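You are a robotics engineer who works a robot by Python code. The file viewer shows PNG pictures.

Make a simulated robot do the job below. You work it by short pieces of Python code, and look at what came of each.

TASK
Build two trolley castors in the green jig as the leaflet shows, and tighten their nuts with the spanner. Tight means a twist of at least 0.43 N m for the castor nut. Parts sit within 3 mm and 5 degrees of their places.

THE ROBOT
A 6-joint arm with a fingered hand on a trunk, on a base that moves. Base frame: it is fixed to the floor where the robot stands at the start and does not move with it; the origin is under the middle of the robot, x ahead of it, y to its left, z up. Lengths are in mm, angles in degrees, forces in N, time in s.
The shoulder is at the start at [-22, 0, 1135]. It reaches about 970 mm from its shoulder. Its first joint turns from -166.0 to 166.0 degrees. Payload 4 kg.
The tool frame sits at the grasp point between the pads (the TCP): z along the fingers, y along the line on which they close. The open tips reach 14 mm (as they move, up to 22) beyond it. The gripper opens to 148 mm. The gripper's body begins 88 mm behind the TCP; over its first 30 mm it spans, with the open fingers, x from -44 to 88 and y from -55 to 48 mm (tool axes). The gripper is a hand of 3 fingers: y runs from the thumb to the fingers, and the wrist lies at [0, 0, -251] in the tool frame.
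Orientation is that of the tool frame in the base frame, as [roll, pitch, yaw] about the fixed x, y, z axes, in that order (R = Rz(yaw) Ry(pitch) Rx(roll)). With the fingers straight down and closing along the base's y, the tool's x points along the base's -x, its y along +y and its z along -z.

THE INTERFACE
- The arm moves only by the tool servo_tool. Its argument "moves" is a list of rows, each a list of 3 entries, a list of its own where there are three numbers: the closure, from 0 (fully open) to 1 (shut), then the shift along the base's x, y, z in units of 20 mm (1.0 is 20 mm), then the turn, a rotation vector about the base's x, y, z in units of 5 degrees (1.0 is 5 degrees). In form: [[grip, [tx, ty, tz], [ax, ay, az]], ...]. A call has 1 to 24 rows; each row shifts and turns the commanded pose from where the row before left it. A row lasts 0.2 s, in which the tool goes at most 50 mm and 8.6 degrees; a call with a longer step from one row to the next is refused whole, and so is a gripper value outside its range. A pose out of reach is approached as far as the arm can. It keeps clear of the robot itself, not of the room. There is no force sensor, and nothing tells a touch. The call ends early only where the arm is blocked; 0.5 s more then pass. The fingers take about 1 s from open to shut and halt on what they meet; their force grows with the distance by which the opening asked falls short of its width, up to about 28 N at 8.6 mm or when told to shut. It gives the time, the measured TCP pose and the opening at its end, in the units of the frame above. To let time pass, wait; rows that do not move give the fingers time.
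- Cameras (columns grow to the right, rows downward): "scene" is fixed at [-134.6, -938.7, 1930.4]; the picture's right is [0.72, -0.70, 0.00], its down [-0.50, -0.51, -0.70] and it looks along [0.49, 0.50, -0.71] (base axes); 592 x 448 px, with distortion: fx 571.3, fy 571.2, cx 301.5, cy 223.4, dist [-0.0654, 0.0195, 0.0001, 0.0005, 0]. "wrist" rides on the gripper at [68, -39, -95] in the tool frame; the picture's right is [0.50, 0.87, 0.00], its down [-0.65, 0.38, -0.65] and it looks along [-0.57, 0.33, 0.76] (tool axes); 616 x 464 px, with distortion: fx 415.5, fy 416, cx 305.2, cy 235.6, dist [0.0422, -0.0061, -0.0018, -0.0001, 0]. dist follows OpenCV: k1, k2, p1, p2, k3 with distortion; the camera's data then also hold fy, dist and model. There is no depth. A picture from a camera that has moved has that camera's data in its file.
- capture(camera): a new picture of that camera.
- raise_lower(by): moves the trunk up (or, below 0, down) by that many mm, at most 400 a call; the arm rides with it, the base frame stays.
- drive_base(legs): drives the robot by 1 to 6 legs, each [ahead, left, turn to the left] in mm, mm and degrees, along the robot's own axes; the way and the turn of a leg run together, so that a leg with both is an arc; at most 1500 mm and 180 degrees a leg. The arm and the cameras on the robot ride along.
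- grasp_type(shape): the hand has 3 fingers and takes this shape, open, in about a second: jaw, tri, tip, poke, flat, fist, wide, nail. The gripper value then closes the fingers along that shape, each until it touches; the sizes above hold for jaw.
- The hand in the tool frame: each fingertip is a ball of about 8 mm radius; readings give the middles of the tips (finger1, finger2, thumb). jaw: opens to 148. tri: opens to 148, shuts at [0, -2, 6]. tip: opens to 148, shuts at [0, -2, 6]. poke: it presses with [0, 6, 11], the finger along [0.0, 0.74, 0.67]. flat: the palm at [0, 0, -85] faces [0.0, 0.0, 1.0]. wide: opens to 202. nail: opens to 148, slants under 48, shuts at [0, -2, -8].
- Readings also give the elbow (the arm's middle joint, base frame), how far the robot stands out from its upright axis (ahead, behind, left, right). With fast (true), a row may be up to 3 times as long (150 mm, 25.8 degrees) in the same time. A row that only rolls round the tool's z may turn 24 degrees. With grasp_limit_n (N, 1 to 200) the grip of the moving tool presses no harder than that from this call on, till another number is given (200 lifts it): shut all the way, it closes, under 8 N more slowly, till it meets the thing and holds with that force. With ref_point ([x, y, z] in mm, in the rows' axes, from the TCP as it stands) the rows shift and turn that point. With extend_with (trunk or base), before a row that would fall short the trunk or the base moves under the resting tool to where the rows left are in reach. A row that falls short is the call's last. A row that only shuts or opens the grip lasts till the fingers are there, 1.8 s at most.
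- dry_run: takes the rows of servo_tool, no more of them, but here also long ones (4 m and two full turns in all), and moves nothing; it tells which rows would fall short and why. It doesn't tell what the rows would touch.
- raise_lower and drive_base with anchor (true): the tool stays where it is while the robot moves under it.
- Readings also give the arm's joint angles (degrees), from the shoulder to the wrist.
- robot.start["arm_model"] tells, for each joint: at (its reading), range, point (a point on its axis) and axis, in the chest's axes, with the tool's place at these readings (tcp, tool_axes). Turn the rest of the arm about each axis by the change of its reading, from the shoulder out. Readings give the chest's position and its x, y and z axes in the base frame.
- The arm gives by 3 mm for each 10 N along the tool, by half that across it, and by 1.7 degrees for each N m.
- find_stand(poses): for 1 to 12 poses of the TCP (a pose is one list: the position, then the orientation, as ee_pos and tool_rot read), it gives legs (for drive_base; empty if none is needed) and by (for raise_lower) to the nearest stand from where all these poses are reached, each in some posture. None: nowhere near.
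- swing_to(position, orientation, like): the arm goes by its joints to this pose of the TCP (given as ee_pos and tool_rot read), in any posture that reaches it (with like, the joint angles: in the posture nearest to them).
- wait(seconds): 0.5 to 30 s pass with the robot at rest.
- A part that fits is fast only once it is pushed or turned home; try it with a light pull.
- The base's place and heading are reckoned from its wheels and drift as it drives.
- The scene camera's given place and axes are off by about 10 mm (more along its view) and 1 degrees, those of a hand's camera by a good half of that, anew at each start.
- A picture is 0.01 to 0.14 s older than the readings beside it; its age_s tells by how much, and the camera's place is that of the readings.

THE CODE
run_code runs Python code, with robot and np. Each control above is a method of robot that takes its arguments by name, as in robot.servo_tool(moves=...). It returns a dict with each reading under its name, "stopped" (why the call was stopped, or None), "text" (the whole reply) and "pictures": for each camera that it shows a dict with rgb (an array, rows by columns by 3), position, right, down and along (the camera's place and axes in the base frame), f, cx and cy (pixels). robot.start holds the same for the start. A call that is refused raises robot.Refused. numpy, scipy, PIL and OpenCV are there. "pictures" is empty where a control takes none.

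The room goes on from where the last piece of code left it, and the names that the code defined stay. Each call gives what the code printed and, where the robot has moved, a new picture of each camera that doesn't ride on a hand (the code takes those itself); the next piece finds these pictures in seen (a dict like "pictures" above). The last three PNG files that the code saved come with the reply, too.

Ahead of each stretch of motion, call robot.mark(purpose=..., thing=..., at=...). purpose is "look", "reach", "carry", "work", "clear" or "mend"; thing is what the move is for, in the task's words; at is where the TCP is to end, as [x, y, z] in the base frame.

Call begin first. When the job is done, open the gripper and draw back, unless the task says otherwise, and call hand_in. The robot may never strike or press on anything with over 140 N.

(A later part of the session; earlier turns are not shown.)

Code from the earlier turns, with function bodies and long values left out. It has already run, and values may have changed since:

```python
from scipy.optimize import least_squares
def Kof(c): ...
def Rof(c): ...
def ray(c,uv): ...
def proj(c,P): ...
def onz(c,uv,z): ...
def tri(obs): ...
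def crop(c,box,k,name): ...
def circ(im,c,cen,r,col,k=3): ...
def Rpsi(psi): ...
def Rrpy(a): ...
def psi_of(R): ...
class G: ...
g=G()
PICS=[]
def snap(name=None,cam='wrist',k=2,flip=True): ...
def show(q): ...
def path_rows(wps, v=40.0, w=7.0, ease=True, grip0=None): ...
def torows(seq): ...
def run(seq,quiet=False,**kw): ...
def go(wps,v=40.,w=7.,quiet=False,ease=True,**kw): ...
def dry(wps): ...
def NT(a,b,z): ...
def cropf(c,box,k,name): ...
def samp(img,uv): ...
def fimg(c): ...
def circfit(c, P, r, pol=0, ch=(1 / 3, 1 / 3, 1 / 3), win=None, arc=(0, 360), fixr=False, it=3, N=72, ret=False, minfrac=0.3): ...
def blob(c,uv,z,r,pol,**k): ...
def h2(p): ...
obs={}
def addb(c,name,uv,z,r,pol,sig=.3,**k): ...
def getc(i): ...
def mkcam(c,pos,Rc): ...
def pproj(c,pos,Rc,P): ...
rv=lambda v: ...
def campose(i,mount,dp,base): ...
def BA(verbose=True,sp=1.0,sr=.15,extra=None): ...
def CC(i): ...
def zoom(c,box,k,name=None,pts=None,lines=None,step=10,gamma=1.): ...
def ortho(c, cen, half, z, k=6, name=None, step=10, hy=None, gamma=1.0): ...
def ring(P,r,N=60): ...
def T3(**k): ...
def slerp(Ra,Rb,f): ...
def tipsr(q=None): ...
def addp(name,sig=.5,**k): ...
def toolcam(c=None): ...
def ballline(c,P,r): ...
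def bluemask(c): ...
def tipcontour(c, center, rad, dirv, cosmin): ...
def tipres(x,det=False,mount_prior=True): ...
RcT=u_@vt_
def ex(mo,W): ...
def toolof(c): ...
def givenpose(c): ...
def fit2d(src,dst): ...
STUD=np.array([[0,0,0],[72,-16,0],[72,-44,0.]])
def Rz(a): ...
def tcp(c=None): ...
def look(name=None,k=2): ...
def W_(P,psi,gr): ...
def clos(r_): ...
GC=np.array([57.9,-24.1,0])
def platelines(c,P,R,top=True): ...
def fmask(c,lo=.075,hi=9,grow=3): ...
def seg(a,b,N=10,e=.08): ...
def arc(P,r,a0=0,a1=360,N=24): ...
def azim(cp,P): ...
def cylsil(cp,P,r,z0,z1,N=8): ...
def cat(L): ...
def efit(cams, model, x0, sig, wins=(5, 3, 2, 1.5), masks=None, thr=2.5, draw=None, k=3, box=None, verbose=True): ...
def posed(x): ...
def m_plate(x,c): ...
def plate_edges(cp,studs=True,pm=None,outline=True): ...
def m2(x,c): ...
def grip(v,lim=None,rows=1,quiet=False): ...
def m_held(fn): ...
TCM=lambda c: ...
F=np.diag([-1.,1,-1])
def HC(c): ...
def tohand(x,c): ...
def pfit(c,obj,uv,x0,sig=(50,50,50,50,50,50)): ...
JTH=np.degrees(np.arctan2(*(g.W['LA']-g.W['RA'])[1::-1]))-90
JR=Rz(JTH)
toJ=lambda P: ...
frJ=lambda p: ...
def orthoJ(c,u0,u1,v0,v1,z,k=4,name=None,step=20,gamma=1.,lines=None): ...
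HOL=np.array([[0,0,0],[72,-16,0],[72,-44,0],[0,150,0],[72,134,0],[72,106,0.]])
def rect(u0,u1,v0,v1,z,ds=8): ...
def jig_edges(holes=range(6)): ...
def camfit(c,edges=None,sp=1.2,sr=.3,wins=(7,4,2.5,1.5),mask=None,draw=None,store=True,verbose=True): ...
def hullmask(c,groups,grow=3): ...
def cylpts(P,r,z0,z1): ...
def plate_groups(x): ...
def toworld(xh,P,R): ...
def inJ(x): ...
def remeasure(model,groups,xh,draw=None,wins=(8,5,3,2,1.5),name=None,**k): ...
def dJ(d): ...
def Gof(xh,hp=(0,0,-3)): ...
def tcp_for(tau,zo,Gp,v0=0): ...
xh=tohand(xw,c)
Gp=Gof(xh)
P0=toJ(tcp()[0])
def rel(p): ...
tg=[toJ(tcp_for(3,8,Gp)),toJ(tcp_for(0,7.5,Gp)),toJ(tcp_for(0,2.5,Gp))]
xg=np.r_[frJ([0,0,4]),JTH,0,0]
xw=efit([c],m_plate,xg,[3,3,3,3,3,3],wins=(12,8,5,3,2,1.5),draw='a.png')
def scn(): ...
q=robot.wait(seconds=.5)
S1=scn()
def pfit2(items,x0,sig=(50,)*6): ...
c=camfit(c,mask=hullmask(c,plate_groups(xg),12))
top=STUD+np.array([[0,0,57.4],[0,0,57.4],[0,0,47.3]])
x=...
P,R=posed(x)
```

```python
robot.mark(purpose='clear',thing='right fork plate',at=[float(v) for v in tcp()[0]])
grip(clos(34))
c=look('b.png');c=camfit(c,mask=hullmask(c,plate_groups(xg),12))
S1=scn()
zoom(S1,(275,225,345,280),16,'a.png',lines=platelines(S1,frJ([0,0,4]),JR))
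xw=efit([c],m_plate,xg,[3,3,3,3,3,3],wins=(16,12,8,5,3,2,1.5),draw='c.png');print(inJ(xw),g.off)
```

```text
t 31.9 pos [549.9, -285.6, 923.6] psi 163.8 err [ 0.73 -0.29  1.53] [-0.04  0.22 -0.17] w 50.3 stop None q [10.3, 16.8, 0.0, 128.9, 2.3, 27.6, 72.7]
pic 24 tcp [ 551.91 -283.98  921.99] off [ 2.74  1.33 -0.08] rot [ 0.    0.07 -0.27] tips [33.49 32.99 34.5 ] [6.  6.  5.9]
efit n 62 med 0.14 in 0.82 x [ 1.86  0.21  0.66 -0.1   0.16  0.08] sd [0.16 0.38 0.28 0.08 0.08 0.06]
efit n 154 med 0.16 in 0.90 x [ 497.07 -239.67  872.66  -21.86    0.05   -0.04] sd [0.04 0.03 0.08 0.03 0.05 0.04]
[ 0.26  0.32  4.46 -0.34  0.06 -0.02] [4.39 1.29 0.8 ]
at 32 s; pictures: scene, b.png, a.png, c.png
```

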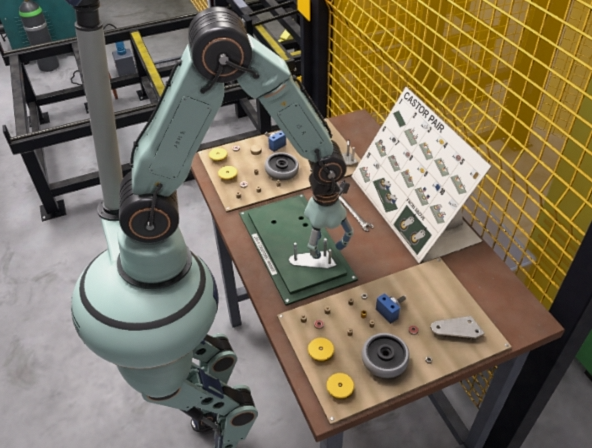

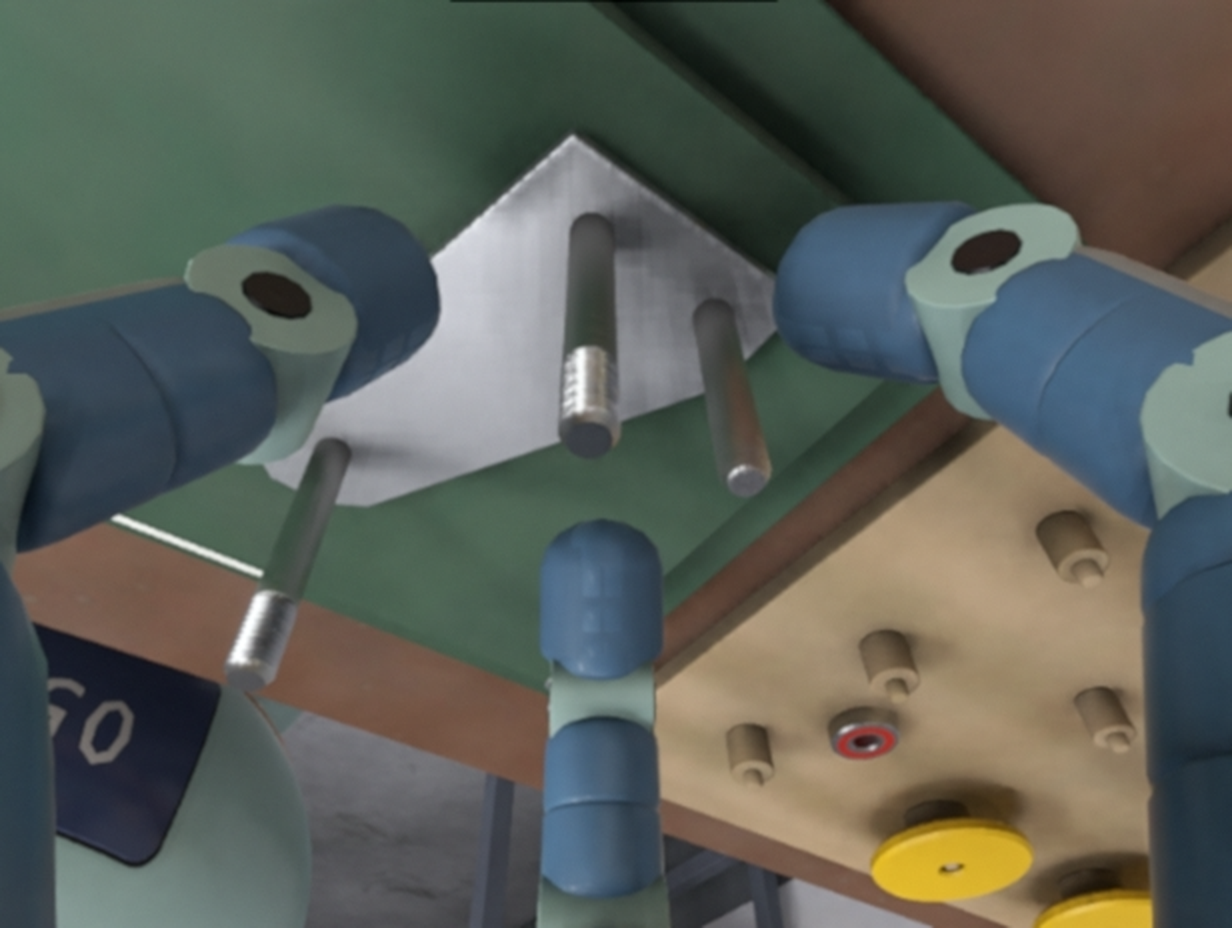

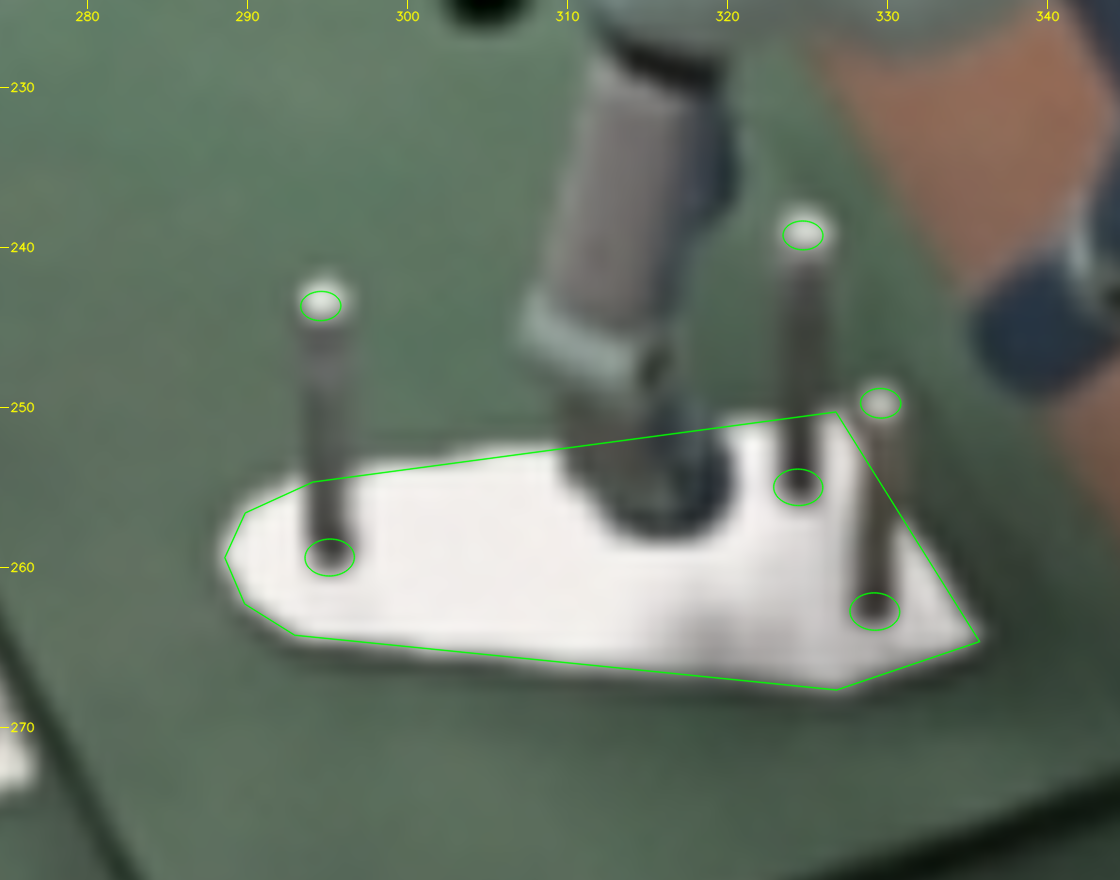

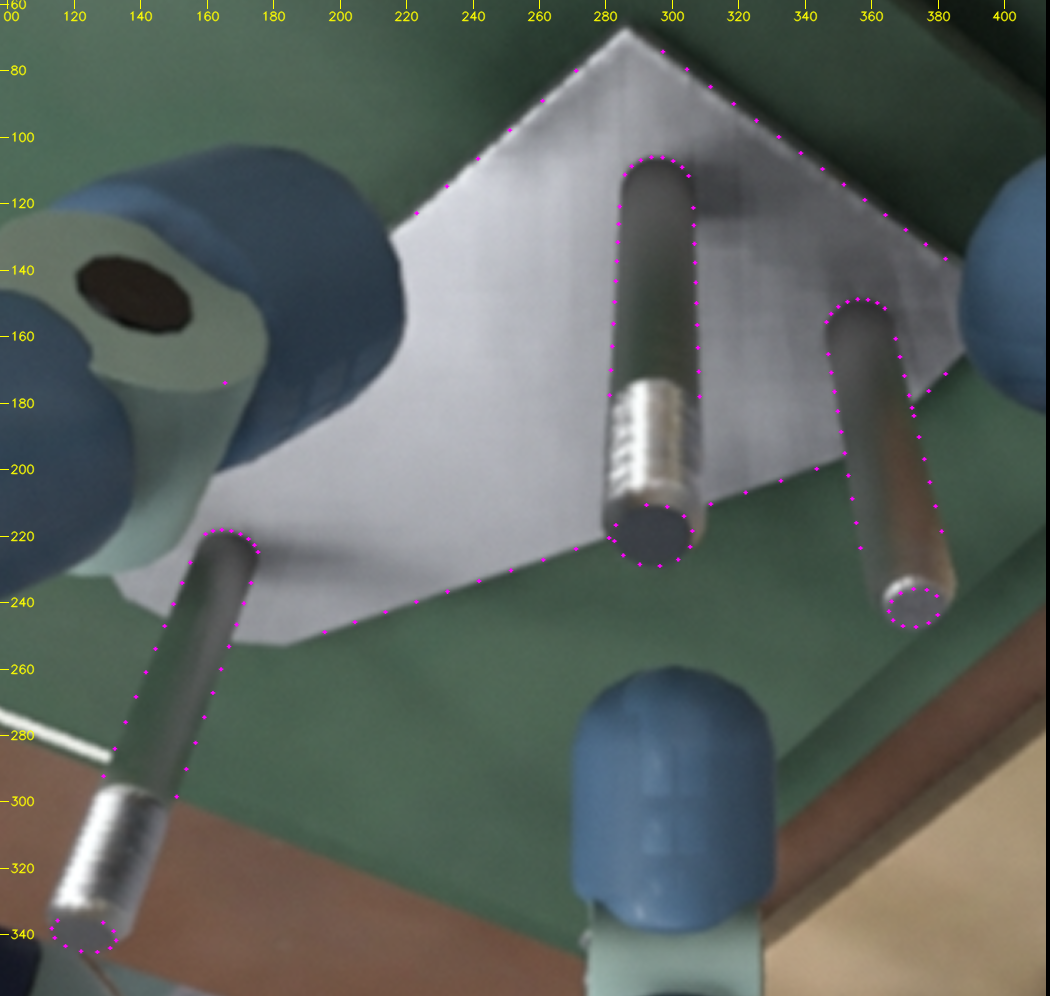

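```python
for i in(17,18,19,20,21,24):
    cc=CC(i)
    for k,p in dict(RL=[72,-16,0],RR=[72,-44,0],jBR=[112,-97,-11.5],RA=[0,0,0],jFR=[-62,-97,-11.5]).items():
        obs[(i,k)]=(proj(cc,g.W[k])[0],.3)
def ex(mo,W): return np.r_[(np.linalg.norm(W['LA']-W['RA'])-150)/.3,(g.camT+RcT.T@mo[:3]-[59.3,-34.9,-88.3])/[1,1,.3]]
BA(extra=ex,sp=.8,sr=.12)
JO=g.W['RA'].copy(); JTH=np.degrees(np.arctan2(*(g.W['LA']-g.W['RA'])[1::-1]))-90; JR=Rz(JTH);n=JR[:,0].copy();t=JR[:,1].copy(); print(JO,JTH,toolcam()['position'])
g.off=tcp(PICS[24])[0]-g.P
for i in (1,4,5,6,7,17,18,19,20,21,24):
    c=PICS[i];P,R=toolof(CC(i));print(i,'cam-cmd',P-c['cmdP'],'read-cmd',c['P']-c['cmdP'],'given-cmd',givenpose(c)[0]-c['cmdP'])
sS=lambda p:np.array([190,105])+(np.array(p,float)+.5)/8-.5
ZT=JO[2]-14.3;print('tray',ZT)
xl=pfit(CC('S'),np.vstack([STUD,top]),[sS(p) for p in[(1075,437),(1262,403),(1302,443),(1075,315),(1265,292),(1308,346)]],[840,-30,ZT+12,-35,0,0],[50,50,.01,50,.01,.01]);print(inJ(xl))
```

```text
cost 28.707515636586173 mount [-0.79  2.13 10.65 -0.14 -0.95  0.08] +- [0.49 0.41 0.38 0.11 0.12 0.13] base [ 1.21  1.56 -0.05]
1 [ 0.06  0.   -0.9   0.01  0.12 -0.05] rms 0.26 max 0.80 leafBR 23
17 [ 0.4  -0.68  0.   -0.06 -0.05  0.03] rms 0.02 max 0.05 jFR 5
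18 [ 0.54 -0.07  0.54 -0.05 -0.04 -0.01] rms 0.04 max 0.11 jBR 5
19 [-0.8   0.51 -0.09  0.06  0.02  0.07] rms 0.05 max 0.08 jFR 5
20 [-0.32  0.65  0.04  0.04  0.01 -0.04] rms 0.01 max 0.02 RL 5
21 [ 0.44  0.63 -0.03  0.05  0.04 -0.02] rms 0.05 max 0.12 jFR 5
24 [-0.03 -0.76  0.23 -0.03  0.05  0.02] rms 0.03 max 0.07 jFR 5
4 [-0.5   0.15  0.52  0.04  0.08  0.04] rms 0.31 max 0.84 pAt 17
6 [ 0.2   0.17 -0.12  0.01 -0.04  0.01] rms 0.14 max 0.23 pLt 7
7 [-0.02 -0.65 -0.25 -0.15  0.   -0.01] rms 0.26 max 0.59 pA0 10
S [-4.73  6.54 -4.24  1.22  0.05 -0.24] rms 0.20 max 0.59 rBL 25
W0 [0.05 0.01 0.07 0.02 0.   0.01] rms 0.07 max 0.17 jFR 9
LA [ 550.46 -100.56  868.67] [0.76 0.54 0.76]
LL [ 611.45 -141.99  868.67] [0.67 0.64 0.77]
LR [ 601.25 -167.95  868.67] [0.61 0.58 0.77]
RA [ 495.72 -240.17  868.67] [0.48 0.44 0.76]
RL [ 556.78 -281.47  868.68] [0.37 0.37 0.77]
RR [ 546.56 -307.44  868.68] [0.36 0.36 0.76]
jBL [683.27 -70.12 857.01] [1.62 1.28 0.79]
jBR [ 564.53 -371.05  857.02] [0.4  0.42 0.78]
jFL [521.57  -5.66 857.01] [1.4  1.28 0.79]
jFR [ 402.79 -307.28  857.01] [0.6  0.53 0.78]
leafBR [ 714.4  -454.87  854.45] [0.94 0.72 1.52]
pA0 [ 627.11 -566.75  867.88] [0.78 0.79 1.15]
pAt [ 627.51 -566.62  923.45] [0.72 0.7  0.87]
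pL0 [ 661.58 -501.25  867.7 ] [0.7  0.64 1.21]
pLt [ 662.42 -501.88  922.47] [0.65 0.62 1.03]
pR0 [ 688.35 -508.55  868.21] [0.8  0.76 1.49]
pRt [ 688.71 -508.95  913.48] [0.72 0.66 1.05]
pc1 [ 653.5  -486.61  866.37] [0.68 0.61 1.11]
pc2 [ 703.56 -500.8   865.62] [0.79 0.68 1.24]
rB1 [ 533.83 -511.65  898.95] [0.59 0.54 0.86]
rB2 [ 538.05 -484.    898.96] [0.56 0.5  0.87]
rBL [ 756.95 -485.47  855.91] [1.26 0.8  1.16]
rBR [ 656.14 -741.23  855.91] [1.21 1.41 1.16]
rFL [ 362.11 -329.02  855.91] [0.9  0.72 1.16]
tL [ 637.33 -650.83  876.45] [0.95 1.07 1.16]
tR [ 627.12 -676.65  876.69] [1.01 1.11 1.14]
[ 495.72 -240.17  868.67] -21.410547332397485 [ 59.72 -35.39 -88.35]
1 cam-cmd [2.34 1.35 0.54] read-cmd [-0.1  0.1  0. ] given-cmd [2.46 1.39 1.58]
4 cam-cmd [ 4.    1.56 -1.95] read-cmd [ 2.42  2.04 -1.13] given-cmd [ 4.6   1.31 -2.37]
5 cam-cmd [ 3.78 -0.13 -0.33] read-cmd [ 2.24 -0.72 -0.76] given-cmd [ 3.78 -0.13 -0.33]
6 cam-cmd [2.14 1.01 0.49] read-cmd [1.92 1.64 1.97] given-cmd [1.87 0.81 0.58]
7 cam-cmd [ 1.86  0.52 -1.71] read-cmd [ 1.1  0.5 -0.5] given-cmd [ 1.9   1.4  -1.62]
17 cam-cmd [2.63 2.15 1.52] read-cmd [0.54 1.68 1.8 ] given-cmd [2.15 2.95 1.56]
18 cam-cmd [4.73 1.54 0.58] read-cmd [2.63 1.95 0.09] given-cmd [4.14 1.68 0.08]
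19 cam-cmd [ 3.8   1.12 -0.02] read-cmd [2.44 0.09 0.79] given-cmd [4.61 0.59 0.07]
20 cam-cmd [4.71 0.49 1.96] read-cmd [3.06 0.26 2.19] given-cmd [ 5.06 -0.27  1.91]
21 cam-cmd [4.87 0.02 2.29] read-cmd [ 3.54 -0.27  2.11] given-cmd [ 4.5  -0.71  2.29]
24 cam-cmd [2.64 0.5  0.23] read-cmd [ 0.73 -0.29  1.53] given-cmd [ 2.74  1.33 -0.08]
tray 854.3720430062017
pfit [834.6  -12.12 866.37 -17.34   0.    -0.  ] res 1.2567200025779925
[232.25 336.02  -2.3    4.07   0.    -0.  ]
at 32 s; pictures: none, as the robot has not moved
```

```python
Pg=np.r_[xl[:2],871]+Rz(xl[3])@GC;psi=xl[3]-171
g.off=np.array([3.,.7,0])
robot.mark(purpose='reach',thing='left fork plate',at=[float(v) for v in Pg])
P1=g.P+[0,0,50]
go([(P1,g.R,clos(44)),W_(np.r_[(Pg[:2]*.8+P1[:2]*.2)-n[:2]*10,985],psi,clos(44)),W_(np.r_[Pg[:2],955],psi,clos(44))],v=38)
c=look('b.png')
xl=efit([c],m_plate,xl,[5,5,1,3,0,0],wins=(16,12,8,5,3,2,1.5),draw='a.png')
```

```text
t 35.1 pos [882.6, -51.9, 954.8] psi 171.7 err [ 2.91  1.18 -0.2 ] [-0.04  0.41  0.04] w 69.7 stop None q [-24.9, 48.5, 0.0, 60.4, -3.3, 65.2, 103.2]
pic 25 tcp [883.38 -51.19 954.79] off [ 3.69  1.89 -0.21] rot [-0.07  0.43 -0.01] tips [43.71 42.94 44.3 ] [6.6 5.8 5. ]
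efit n 167 med 0.31 in 0.74 x [836.86 -10.8  867.18 -16.85   0.    -0.  ] sd [0.04 0.03 0.1  0.04 0.   0.  ]
at 35 s; pictures: scene, b.png, a.png
```

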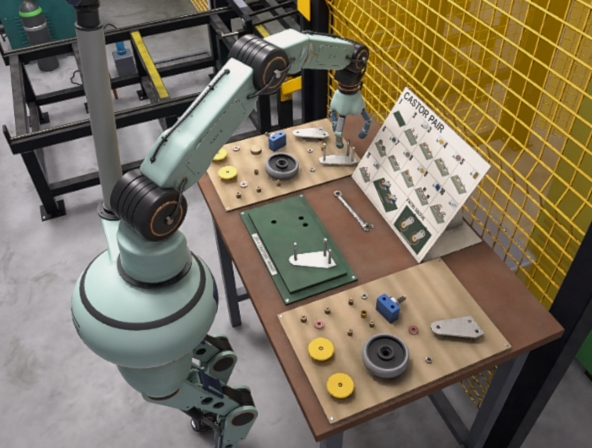

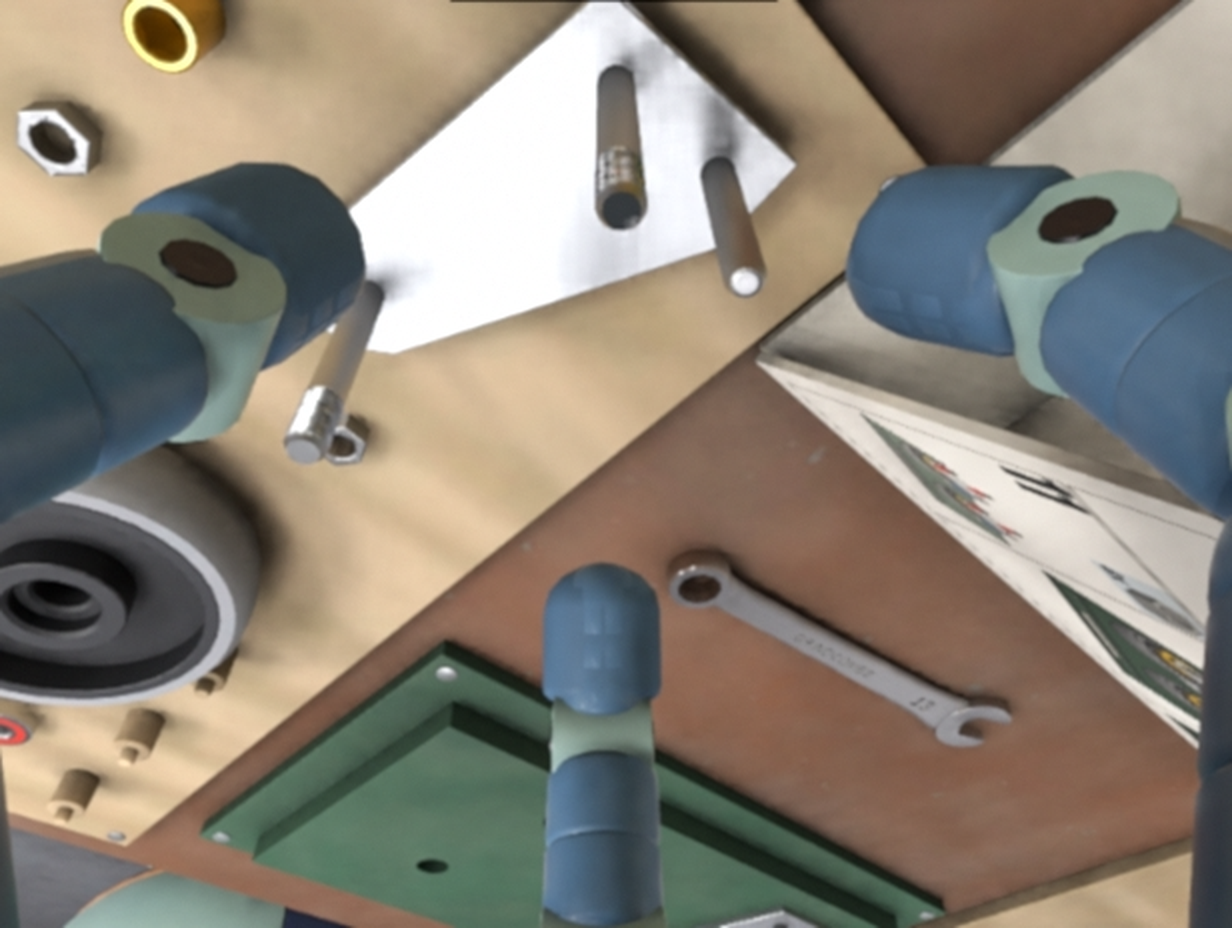

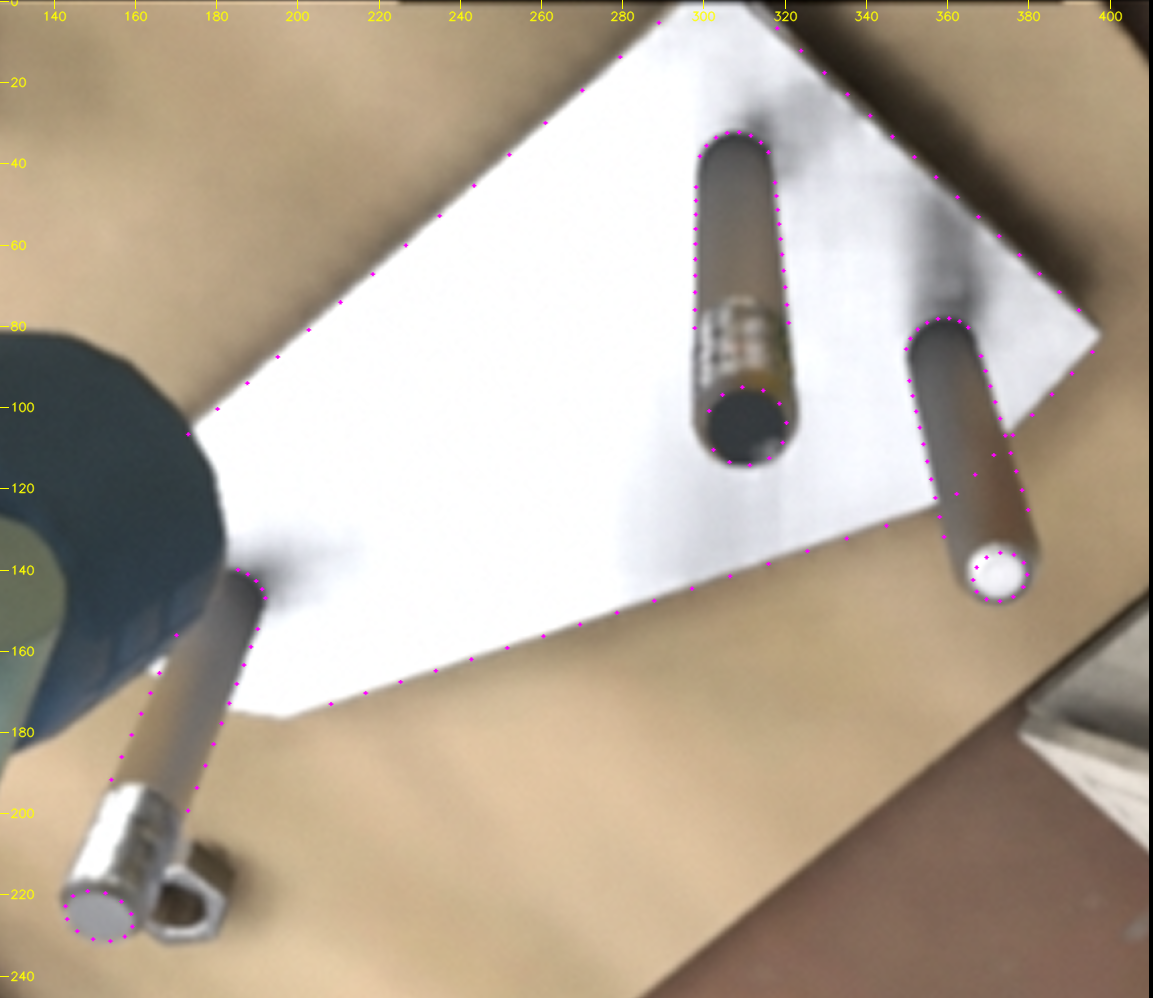

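```python
Pg=np.r_[xl[:2],xl[2]+4.5]+Rz(xl[3])@GC;psi=xl[3]-171
go([W_(Pg+[0,0,22],psi,g.grip)],v=18)
c=look()
xl=efit([c],m_plate,xl,[3,3,3,3,0,0]);Pg=np.r_[xl[:2],xl[2]+4.5]+Rz(xl[3])@GC;print(Pg)
go([W_(Pg,psi,g.grip)],v=8)
c=look('a.png')
xl=efit([c],m_plate,xl,[3,3,3,3,1,1]);Pp,Rp=posed(xl);print(Rp.T@(tcp()[0]-Pp))
```

```text
t 36.6 pos [883.1, -51.7, 893.2] psi 172.2 err [ 1.5   0.83 -0.69] [-0.07  0.21  0.05] w 69.7 stop None q [-24.6, 53.2, 0.0, 61.9, -3.4, 58.8, 102.7]
pic 26 tcp [883.77 -52.75 893.46] off [ 2.17 -0.22 -0.43] rot [-0.03  0.12 -0.  ] tips [43.71 42.94 44.3 ] [6.6 5.8 5. ]
efit n 160 med 0.24 in 0.74 x [835.71 -11.55 867.98 -16.81   0.    -0.  ] sd [0.03 0.02 0.04 0.03 0.   0.  ]
[884.17 -51.36 872.48]
t 37.7 pos [883.7, -50.4, 873.3] psi 172.2 err [1.7  0.74 0.39] [-0.07  0.21  0.05] w 69.7 stop None q [-24.6, 55.1, 0.0, 61.6, -3.5, 57.2, 102.9]
pic 27 tcp [884.3  -51.48 872.45] off [ 2.3  -0.34 -0.46] rot [-0.08  0.17  0.03] tips [43.71 44.32 44.3 ] [6.6 6.2 5. ]
efit n 151 med 0.30 in 0.80 x [835.44 -12.64 866.15 -16.82   0.07  -0.19] sd [0.03 0.03 0.06 0.03 0.04 0.04]
[ 58.03 -23.02   6.18]
at 38 s; pictures: scene, a.png
```

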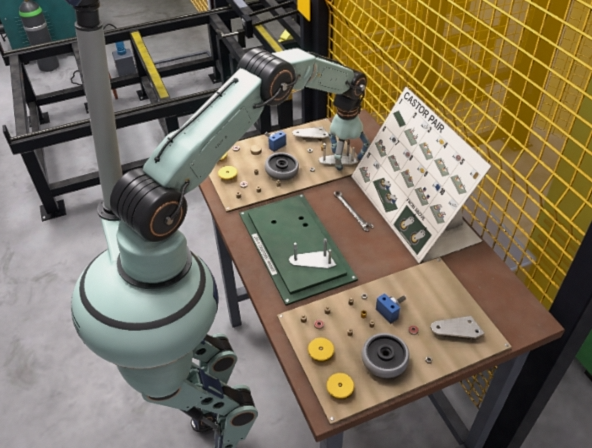

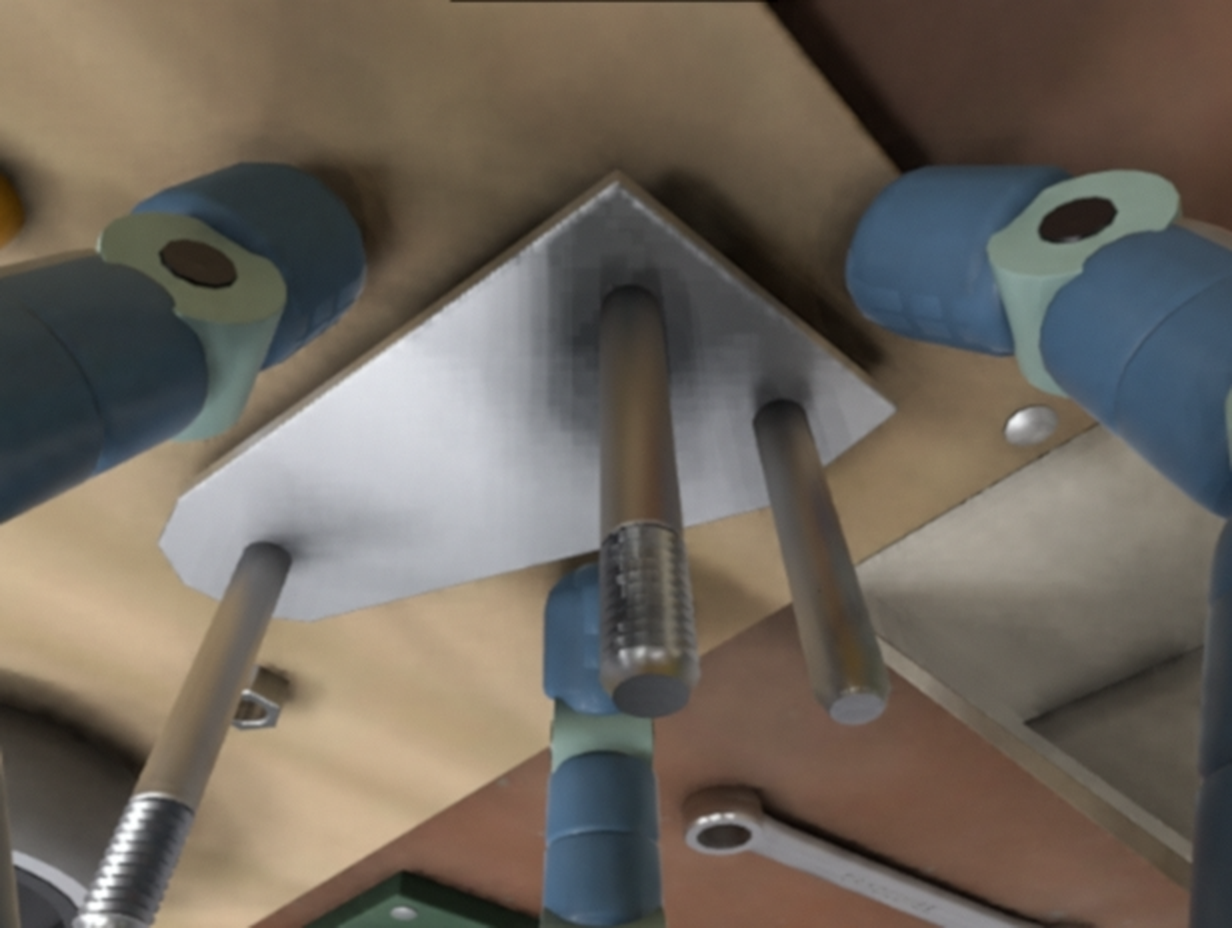

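```python
go([(g.P+Rz(xl[3])@[0,-.8,-2.8],g.R,g.grip)],v=8)
grip(1.,14)
c=look('a.png'); print(g.last['fingertips'])
xl=efit([c],m_plate,xl,[3,3,3,3,3,3],wins=(10,6,3,2,1.5));Pp,Rp=posed(xl);print(Rp.T@(tcp()[0]-Pp));xh=tohand(xl,c);print(xh)
```

```text
t 38.4 pos [881.9, -50.3, 873.1] psi 172.2 err [0.13 1.61 2.99] [-0.21 -0.07  0.05] w 70.6 stop None q [-24.7, 54.9, 0.0, 62.1, -3.7, 56.8, 103.1]
t 39.1 pos [881.7, -50.7, 873.2] psi 172.2 err [-0.07  1.21  3.09] [-0.21 -0.07  0.05] w 58.5 stop None q [-24.7, 54.8, 0.0, 62.2, -3.7, 56.7, 103.1]
pic 28 tcp [883.05 -49.96 872.21] off [1.28 1.94 2.1 ] rot [-0.2  -0.08 -0.06] tips [39.97 37.84 35.1 ] [6.6 6.  5.5]
[[35.0, 19.3, 6.6], [-32.9, 18.7, 6.0], [-0.1, -35.1, 5.5]]
efit n 135 med 0.21 in 0.77 x [835.44 -10.92 866.68 -17.33   0.01  -0.2 ] sd [0.03 0.02 0.06 0.03 0.04 0.04]
[ 57.1  -23.08   5.37]
[ 52.54 -32.14  -5.33 170.58  -0.22   0.1 ]
at 39 s; pictures: scene, a.png
```

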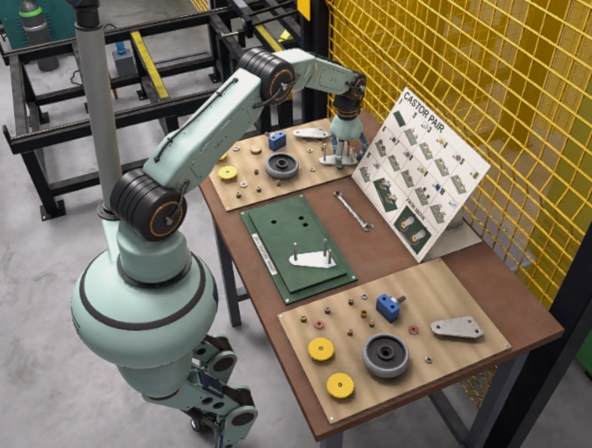

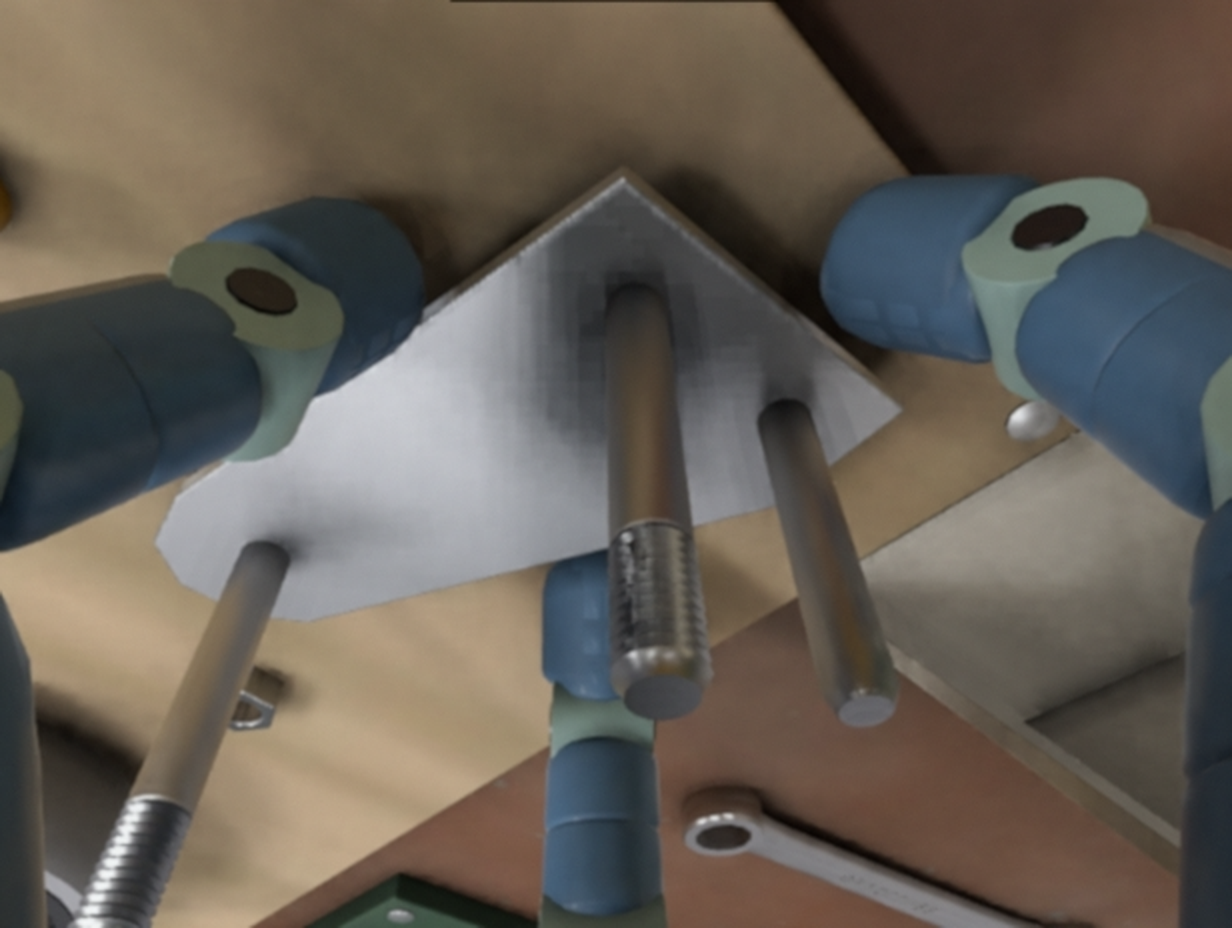

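```python
run([(g.P+[0,0,2.4],g.R,1.)]*3)
c=look('a.png'); print(g.last['fingertips'])
xl=efit([c],m_plate,xl,[3,3,3,3,3,3],wins=(10,6,3,2,1.5));Pp,Rp=posed(xl);print(Rp.T@(tcp()[0]-Pp));xh=tohand(xl,c);print(xh)
```

```text
t 40.2 pos [882.4, -50.7, 872.8] psi 172.0 err [0.63 1.21 0.29] [-0.16  0.32 -0.15] w 53.4 stop None q [-24.7, 55.0, 0.0, 61.8, -3.5, 57.1, 103.0]
pic 29 tcp [883.58 -49.93 871.19] off [ 1.82  1.98 -1.32] rot [0.   0.23 0.02] tips [30.89 34.22 32.9 ] [4.9 5.2 4.8]
[[27.0, 15.0, 4.9], [-29.1, 18.0, 5.2], [-0.1, -32.9, 4.8]]
efit n 128 med 0.21 in 0.80 x [834.09  -9.5  866.39 -18.11   0.1   -0.14] sd [0.03 0.02 0.07 0.03 0.04 0.04]
[ 59.62 -23.03   4.75]
[ 54.52 -33.31  -5.01 169.72  -0.14   0.35]
at 40 s; pictures: scene, a.png
```

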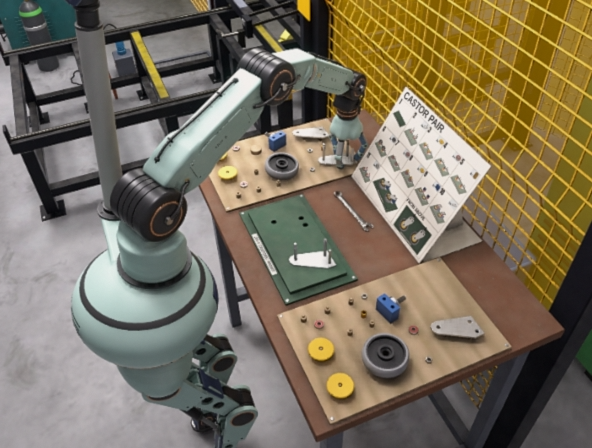

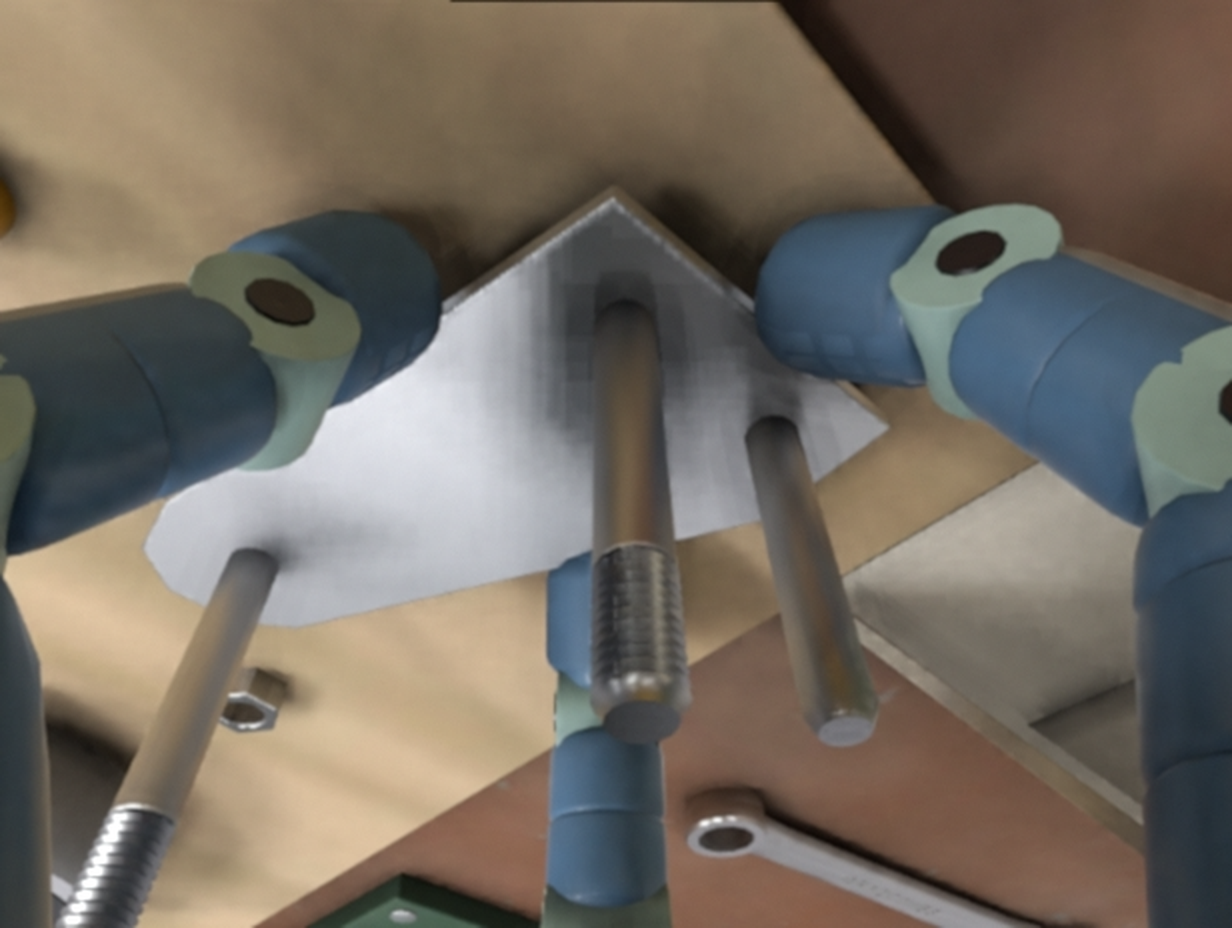

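```python
robot.mark(purpose='carry',thing='left fork plate to the jig',at=[float(v) for v in frJ([59,127,18])])
go([(g.P+[0,0,9],g.R,1.)],v=4.5,ease=False)
c=look('a.png');xh=efit([HC(c)],m_plate,xh,[3,3,3,3,3,3],wins=(12,8,5,3,2,1.5))
```

```text
t 41.0 pos [882.3, -52.0, 880.1] psi 172.1 err [ 0.53 -0.09 -1.41] [-0.17  0.23 -0.05] w 52.7 stop None q [-24.6, 54.3, 0.0, 62.0, -3.5, 57.6, 102.9]
pic 30 tcp [883.51 -51.77 878.93] off [ 1.74  0.14 -2.58] rot [-0.02  0.09  0.01] tips [29.69 34.44 32.9 ] [5.5 6.  4.8]
efit n 125 med 0.28 in 0.80 x [ 55.19 -34.07  -7.45 169.22   0.62   2.22] sd [0.04 0.03 0.07 0.03 0.04 0.04]
at 41 s; pictures: scene, a.png
```

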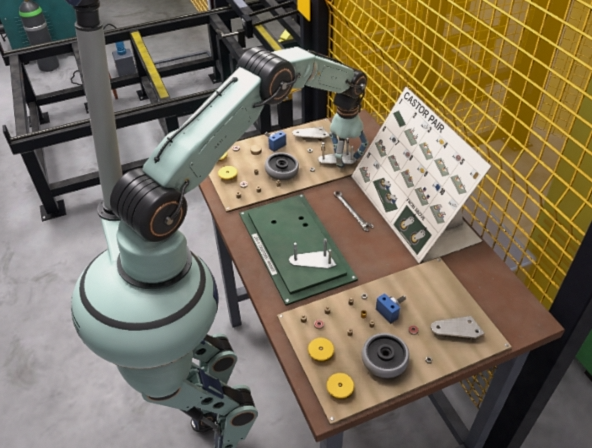

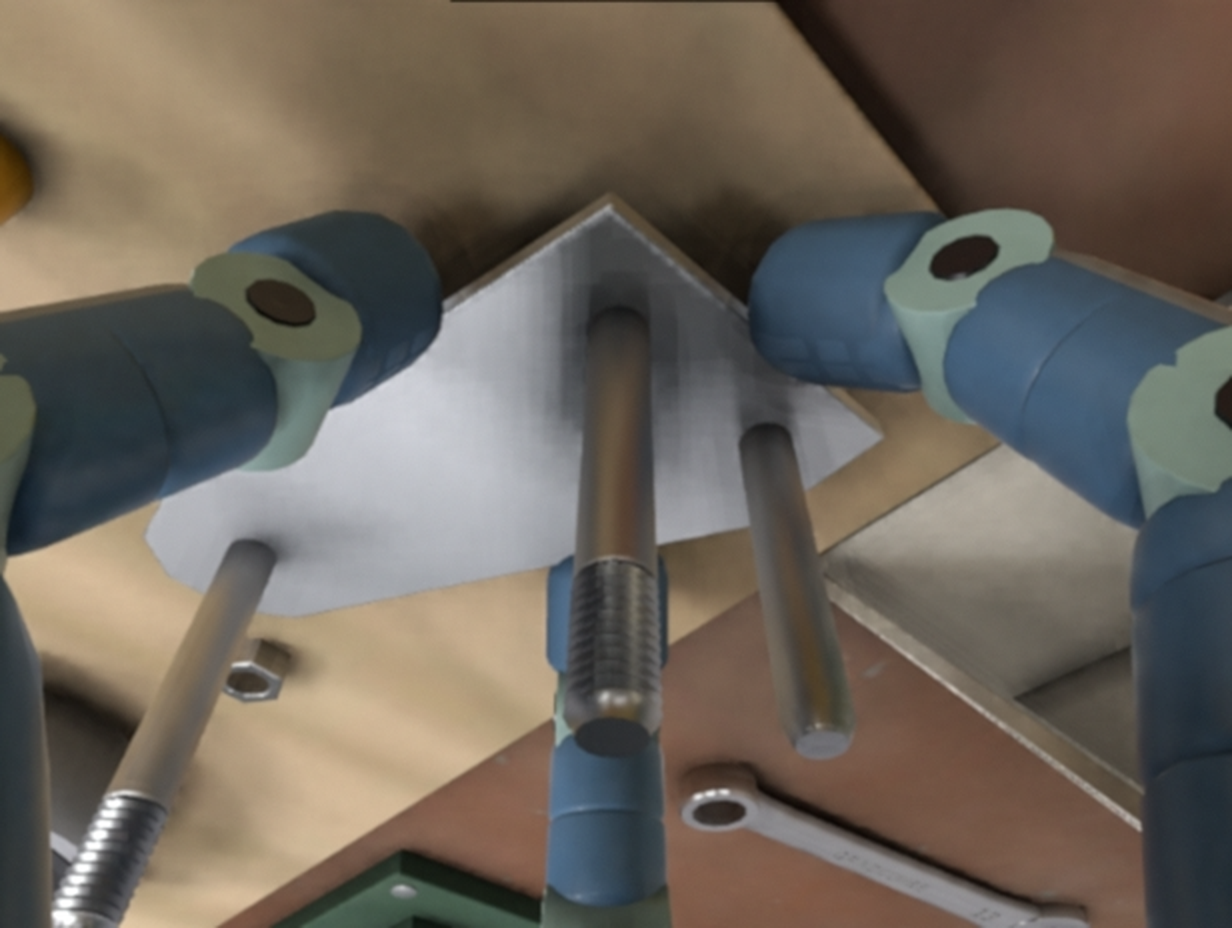

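```python
q=robot.wait(seconds=1);g.last=q;show(q)
c=look();xh=efit([HC(c)],m_plate,xh,[3,3,3,3,3,3],wins=(8,5,3,2,1.5))
```

```text
t 42.0 pos [882.4, -52.0, 880.5] psi 172.1 err [ 0.63 -0.09 -1.01] [-0.17  0.23 -0.05] w 52.5 stop None q [-24.6, 54.2, 0.0, 62.0, -3.5, 57.6, 102.9]
pic 31 tcp [883.64 -51.79 879.31] off [ 1.88  0.12 -2.2 ] rot [-0.03  0.07  0.02] tips [29.69 35.21 32.9 ] [5.5 5.5 4.8]
efit n 127 med 0.24 in 0.77 x [ 55.11 -35.56  -7.66 167.92   0.72   2.36] sd [0.03 0.03 0.06 0.03 0.04 0.04]
at 42 s; pictures: scene
```

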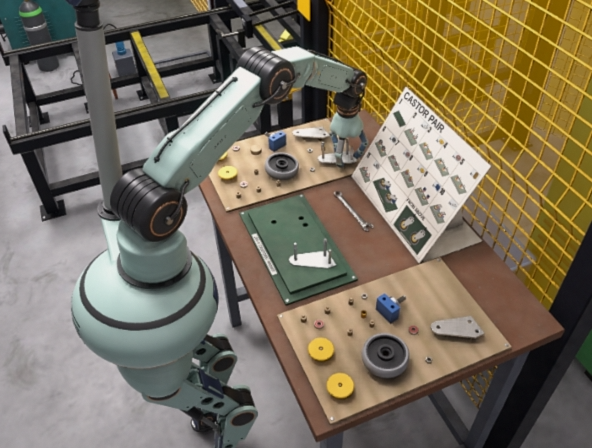

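```python
def pose_for(xh,Pobj,yaw,level=False,pt=(0,0,0)):
    # TCP pose that puts the object's point pt at Pobj (base frame) with that yaw
    Ph,Rh=posed(xh)
    Rn=Rz(yaw)@Rh.T if level else Rz(yaw-xh[3])
    return np.array(Pobj)-Rn@(Ph+Rh@np.array(pt,float)),Rn@F
Pt,Rt=pose_for(xh+[0,0,0,-1.5,0,0],frJ([0,150,27]),JTH,True)
g.off=np.array([3.5,1,0])
P1=g.P+dJ([-35,0,42]);P2=Pt-g.off+dJ([10,15,18])
go([(g.P+[0,0,14],g.R,1.),(P1,g.R,1.),(P2,Rt,1.),W_(Pt,Rt,1.)],v=28)
c,xh,xw=remeasure(m_plate,plate_groups,xh,wins=(20,14,8,5,3,2,1.5),draw='a.png',name='b.png')
```

```text
t 45.3 pos [597.9, -142.9, 901.4] psi 172.0 err [0.93 1.47 0.79] [-0.13 -0.04 -0.18] w 0.4 stop None q [-12.5, 20.4, 0.0, 127.9, -2.0, 27.2, 90.9]
pic 32 tcp [ 599.39 -143.44  901.92] off [2.41 0.93 1.31] rot [-0.11 -0.01 -0.06] tips [9.63 8.9  9.31] [7.5 6.6 5.6]
efit n 24 med 0.48 in 0.58 x [ 52.62 -39.06  -4.88 162.29  14.64  -9.55] sd [0.15 0.16 0.14 0.15 0.15 0.12]
efit n 77 med 0.21 in 0.77 x [1.5  0.37 0.34 0.31 0.02 0.04] sd [0.11 0.13 0.23 0.05 0.07 0.04]
in jig [  1.85 154.81  31.41  -5.85 -16.03   8.61] off [3.91 1.7  1.53]
at 45 s; pictures: scene, b.png, a.png
```

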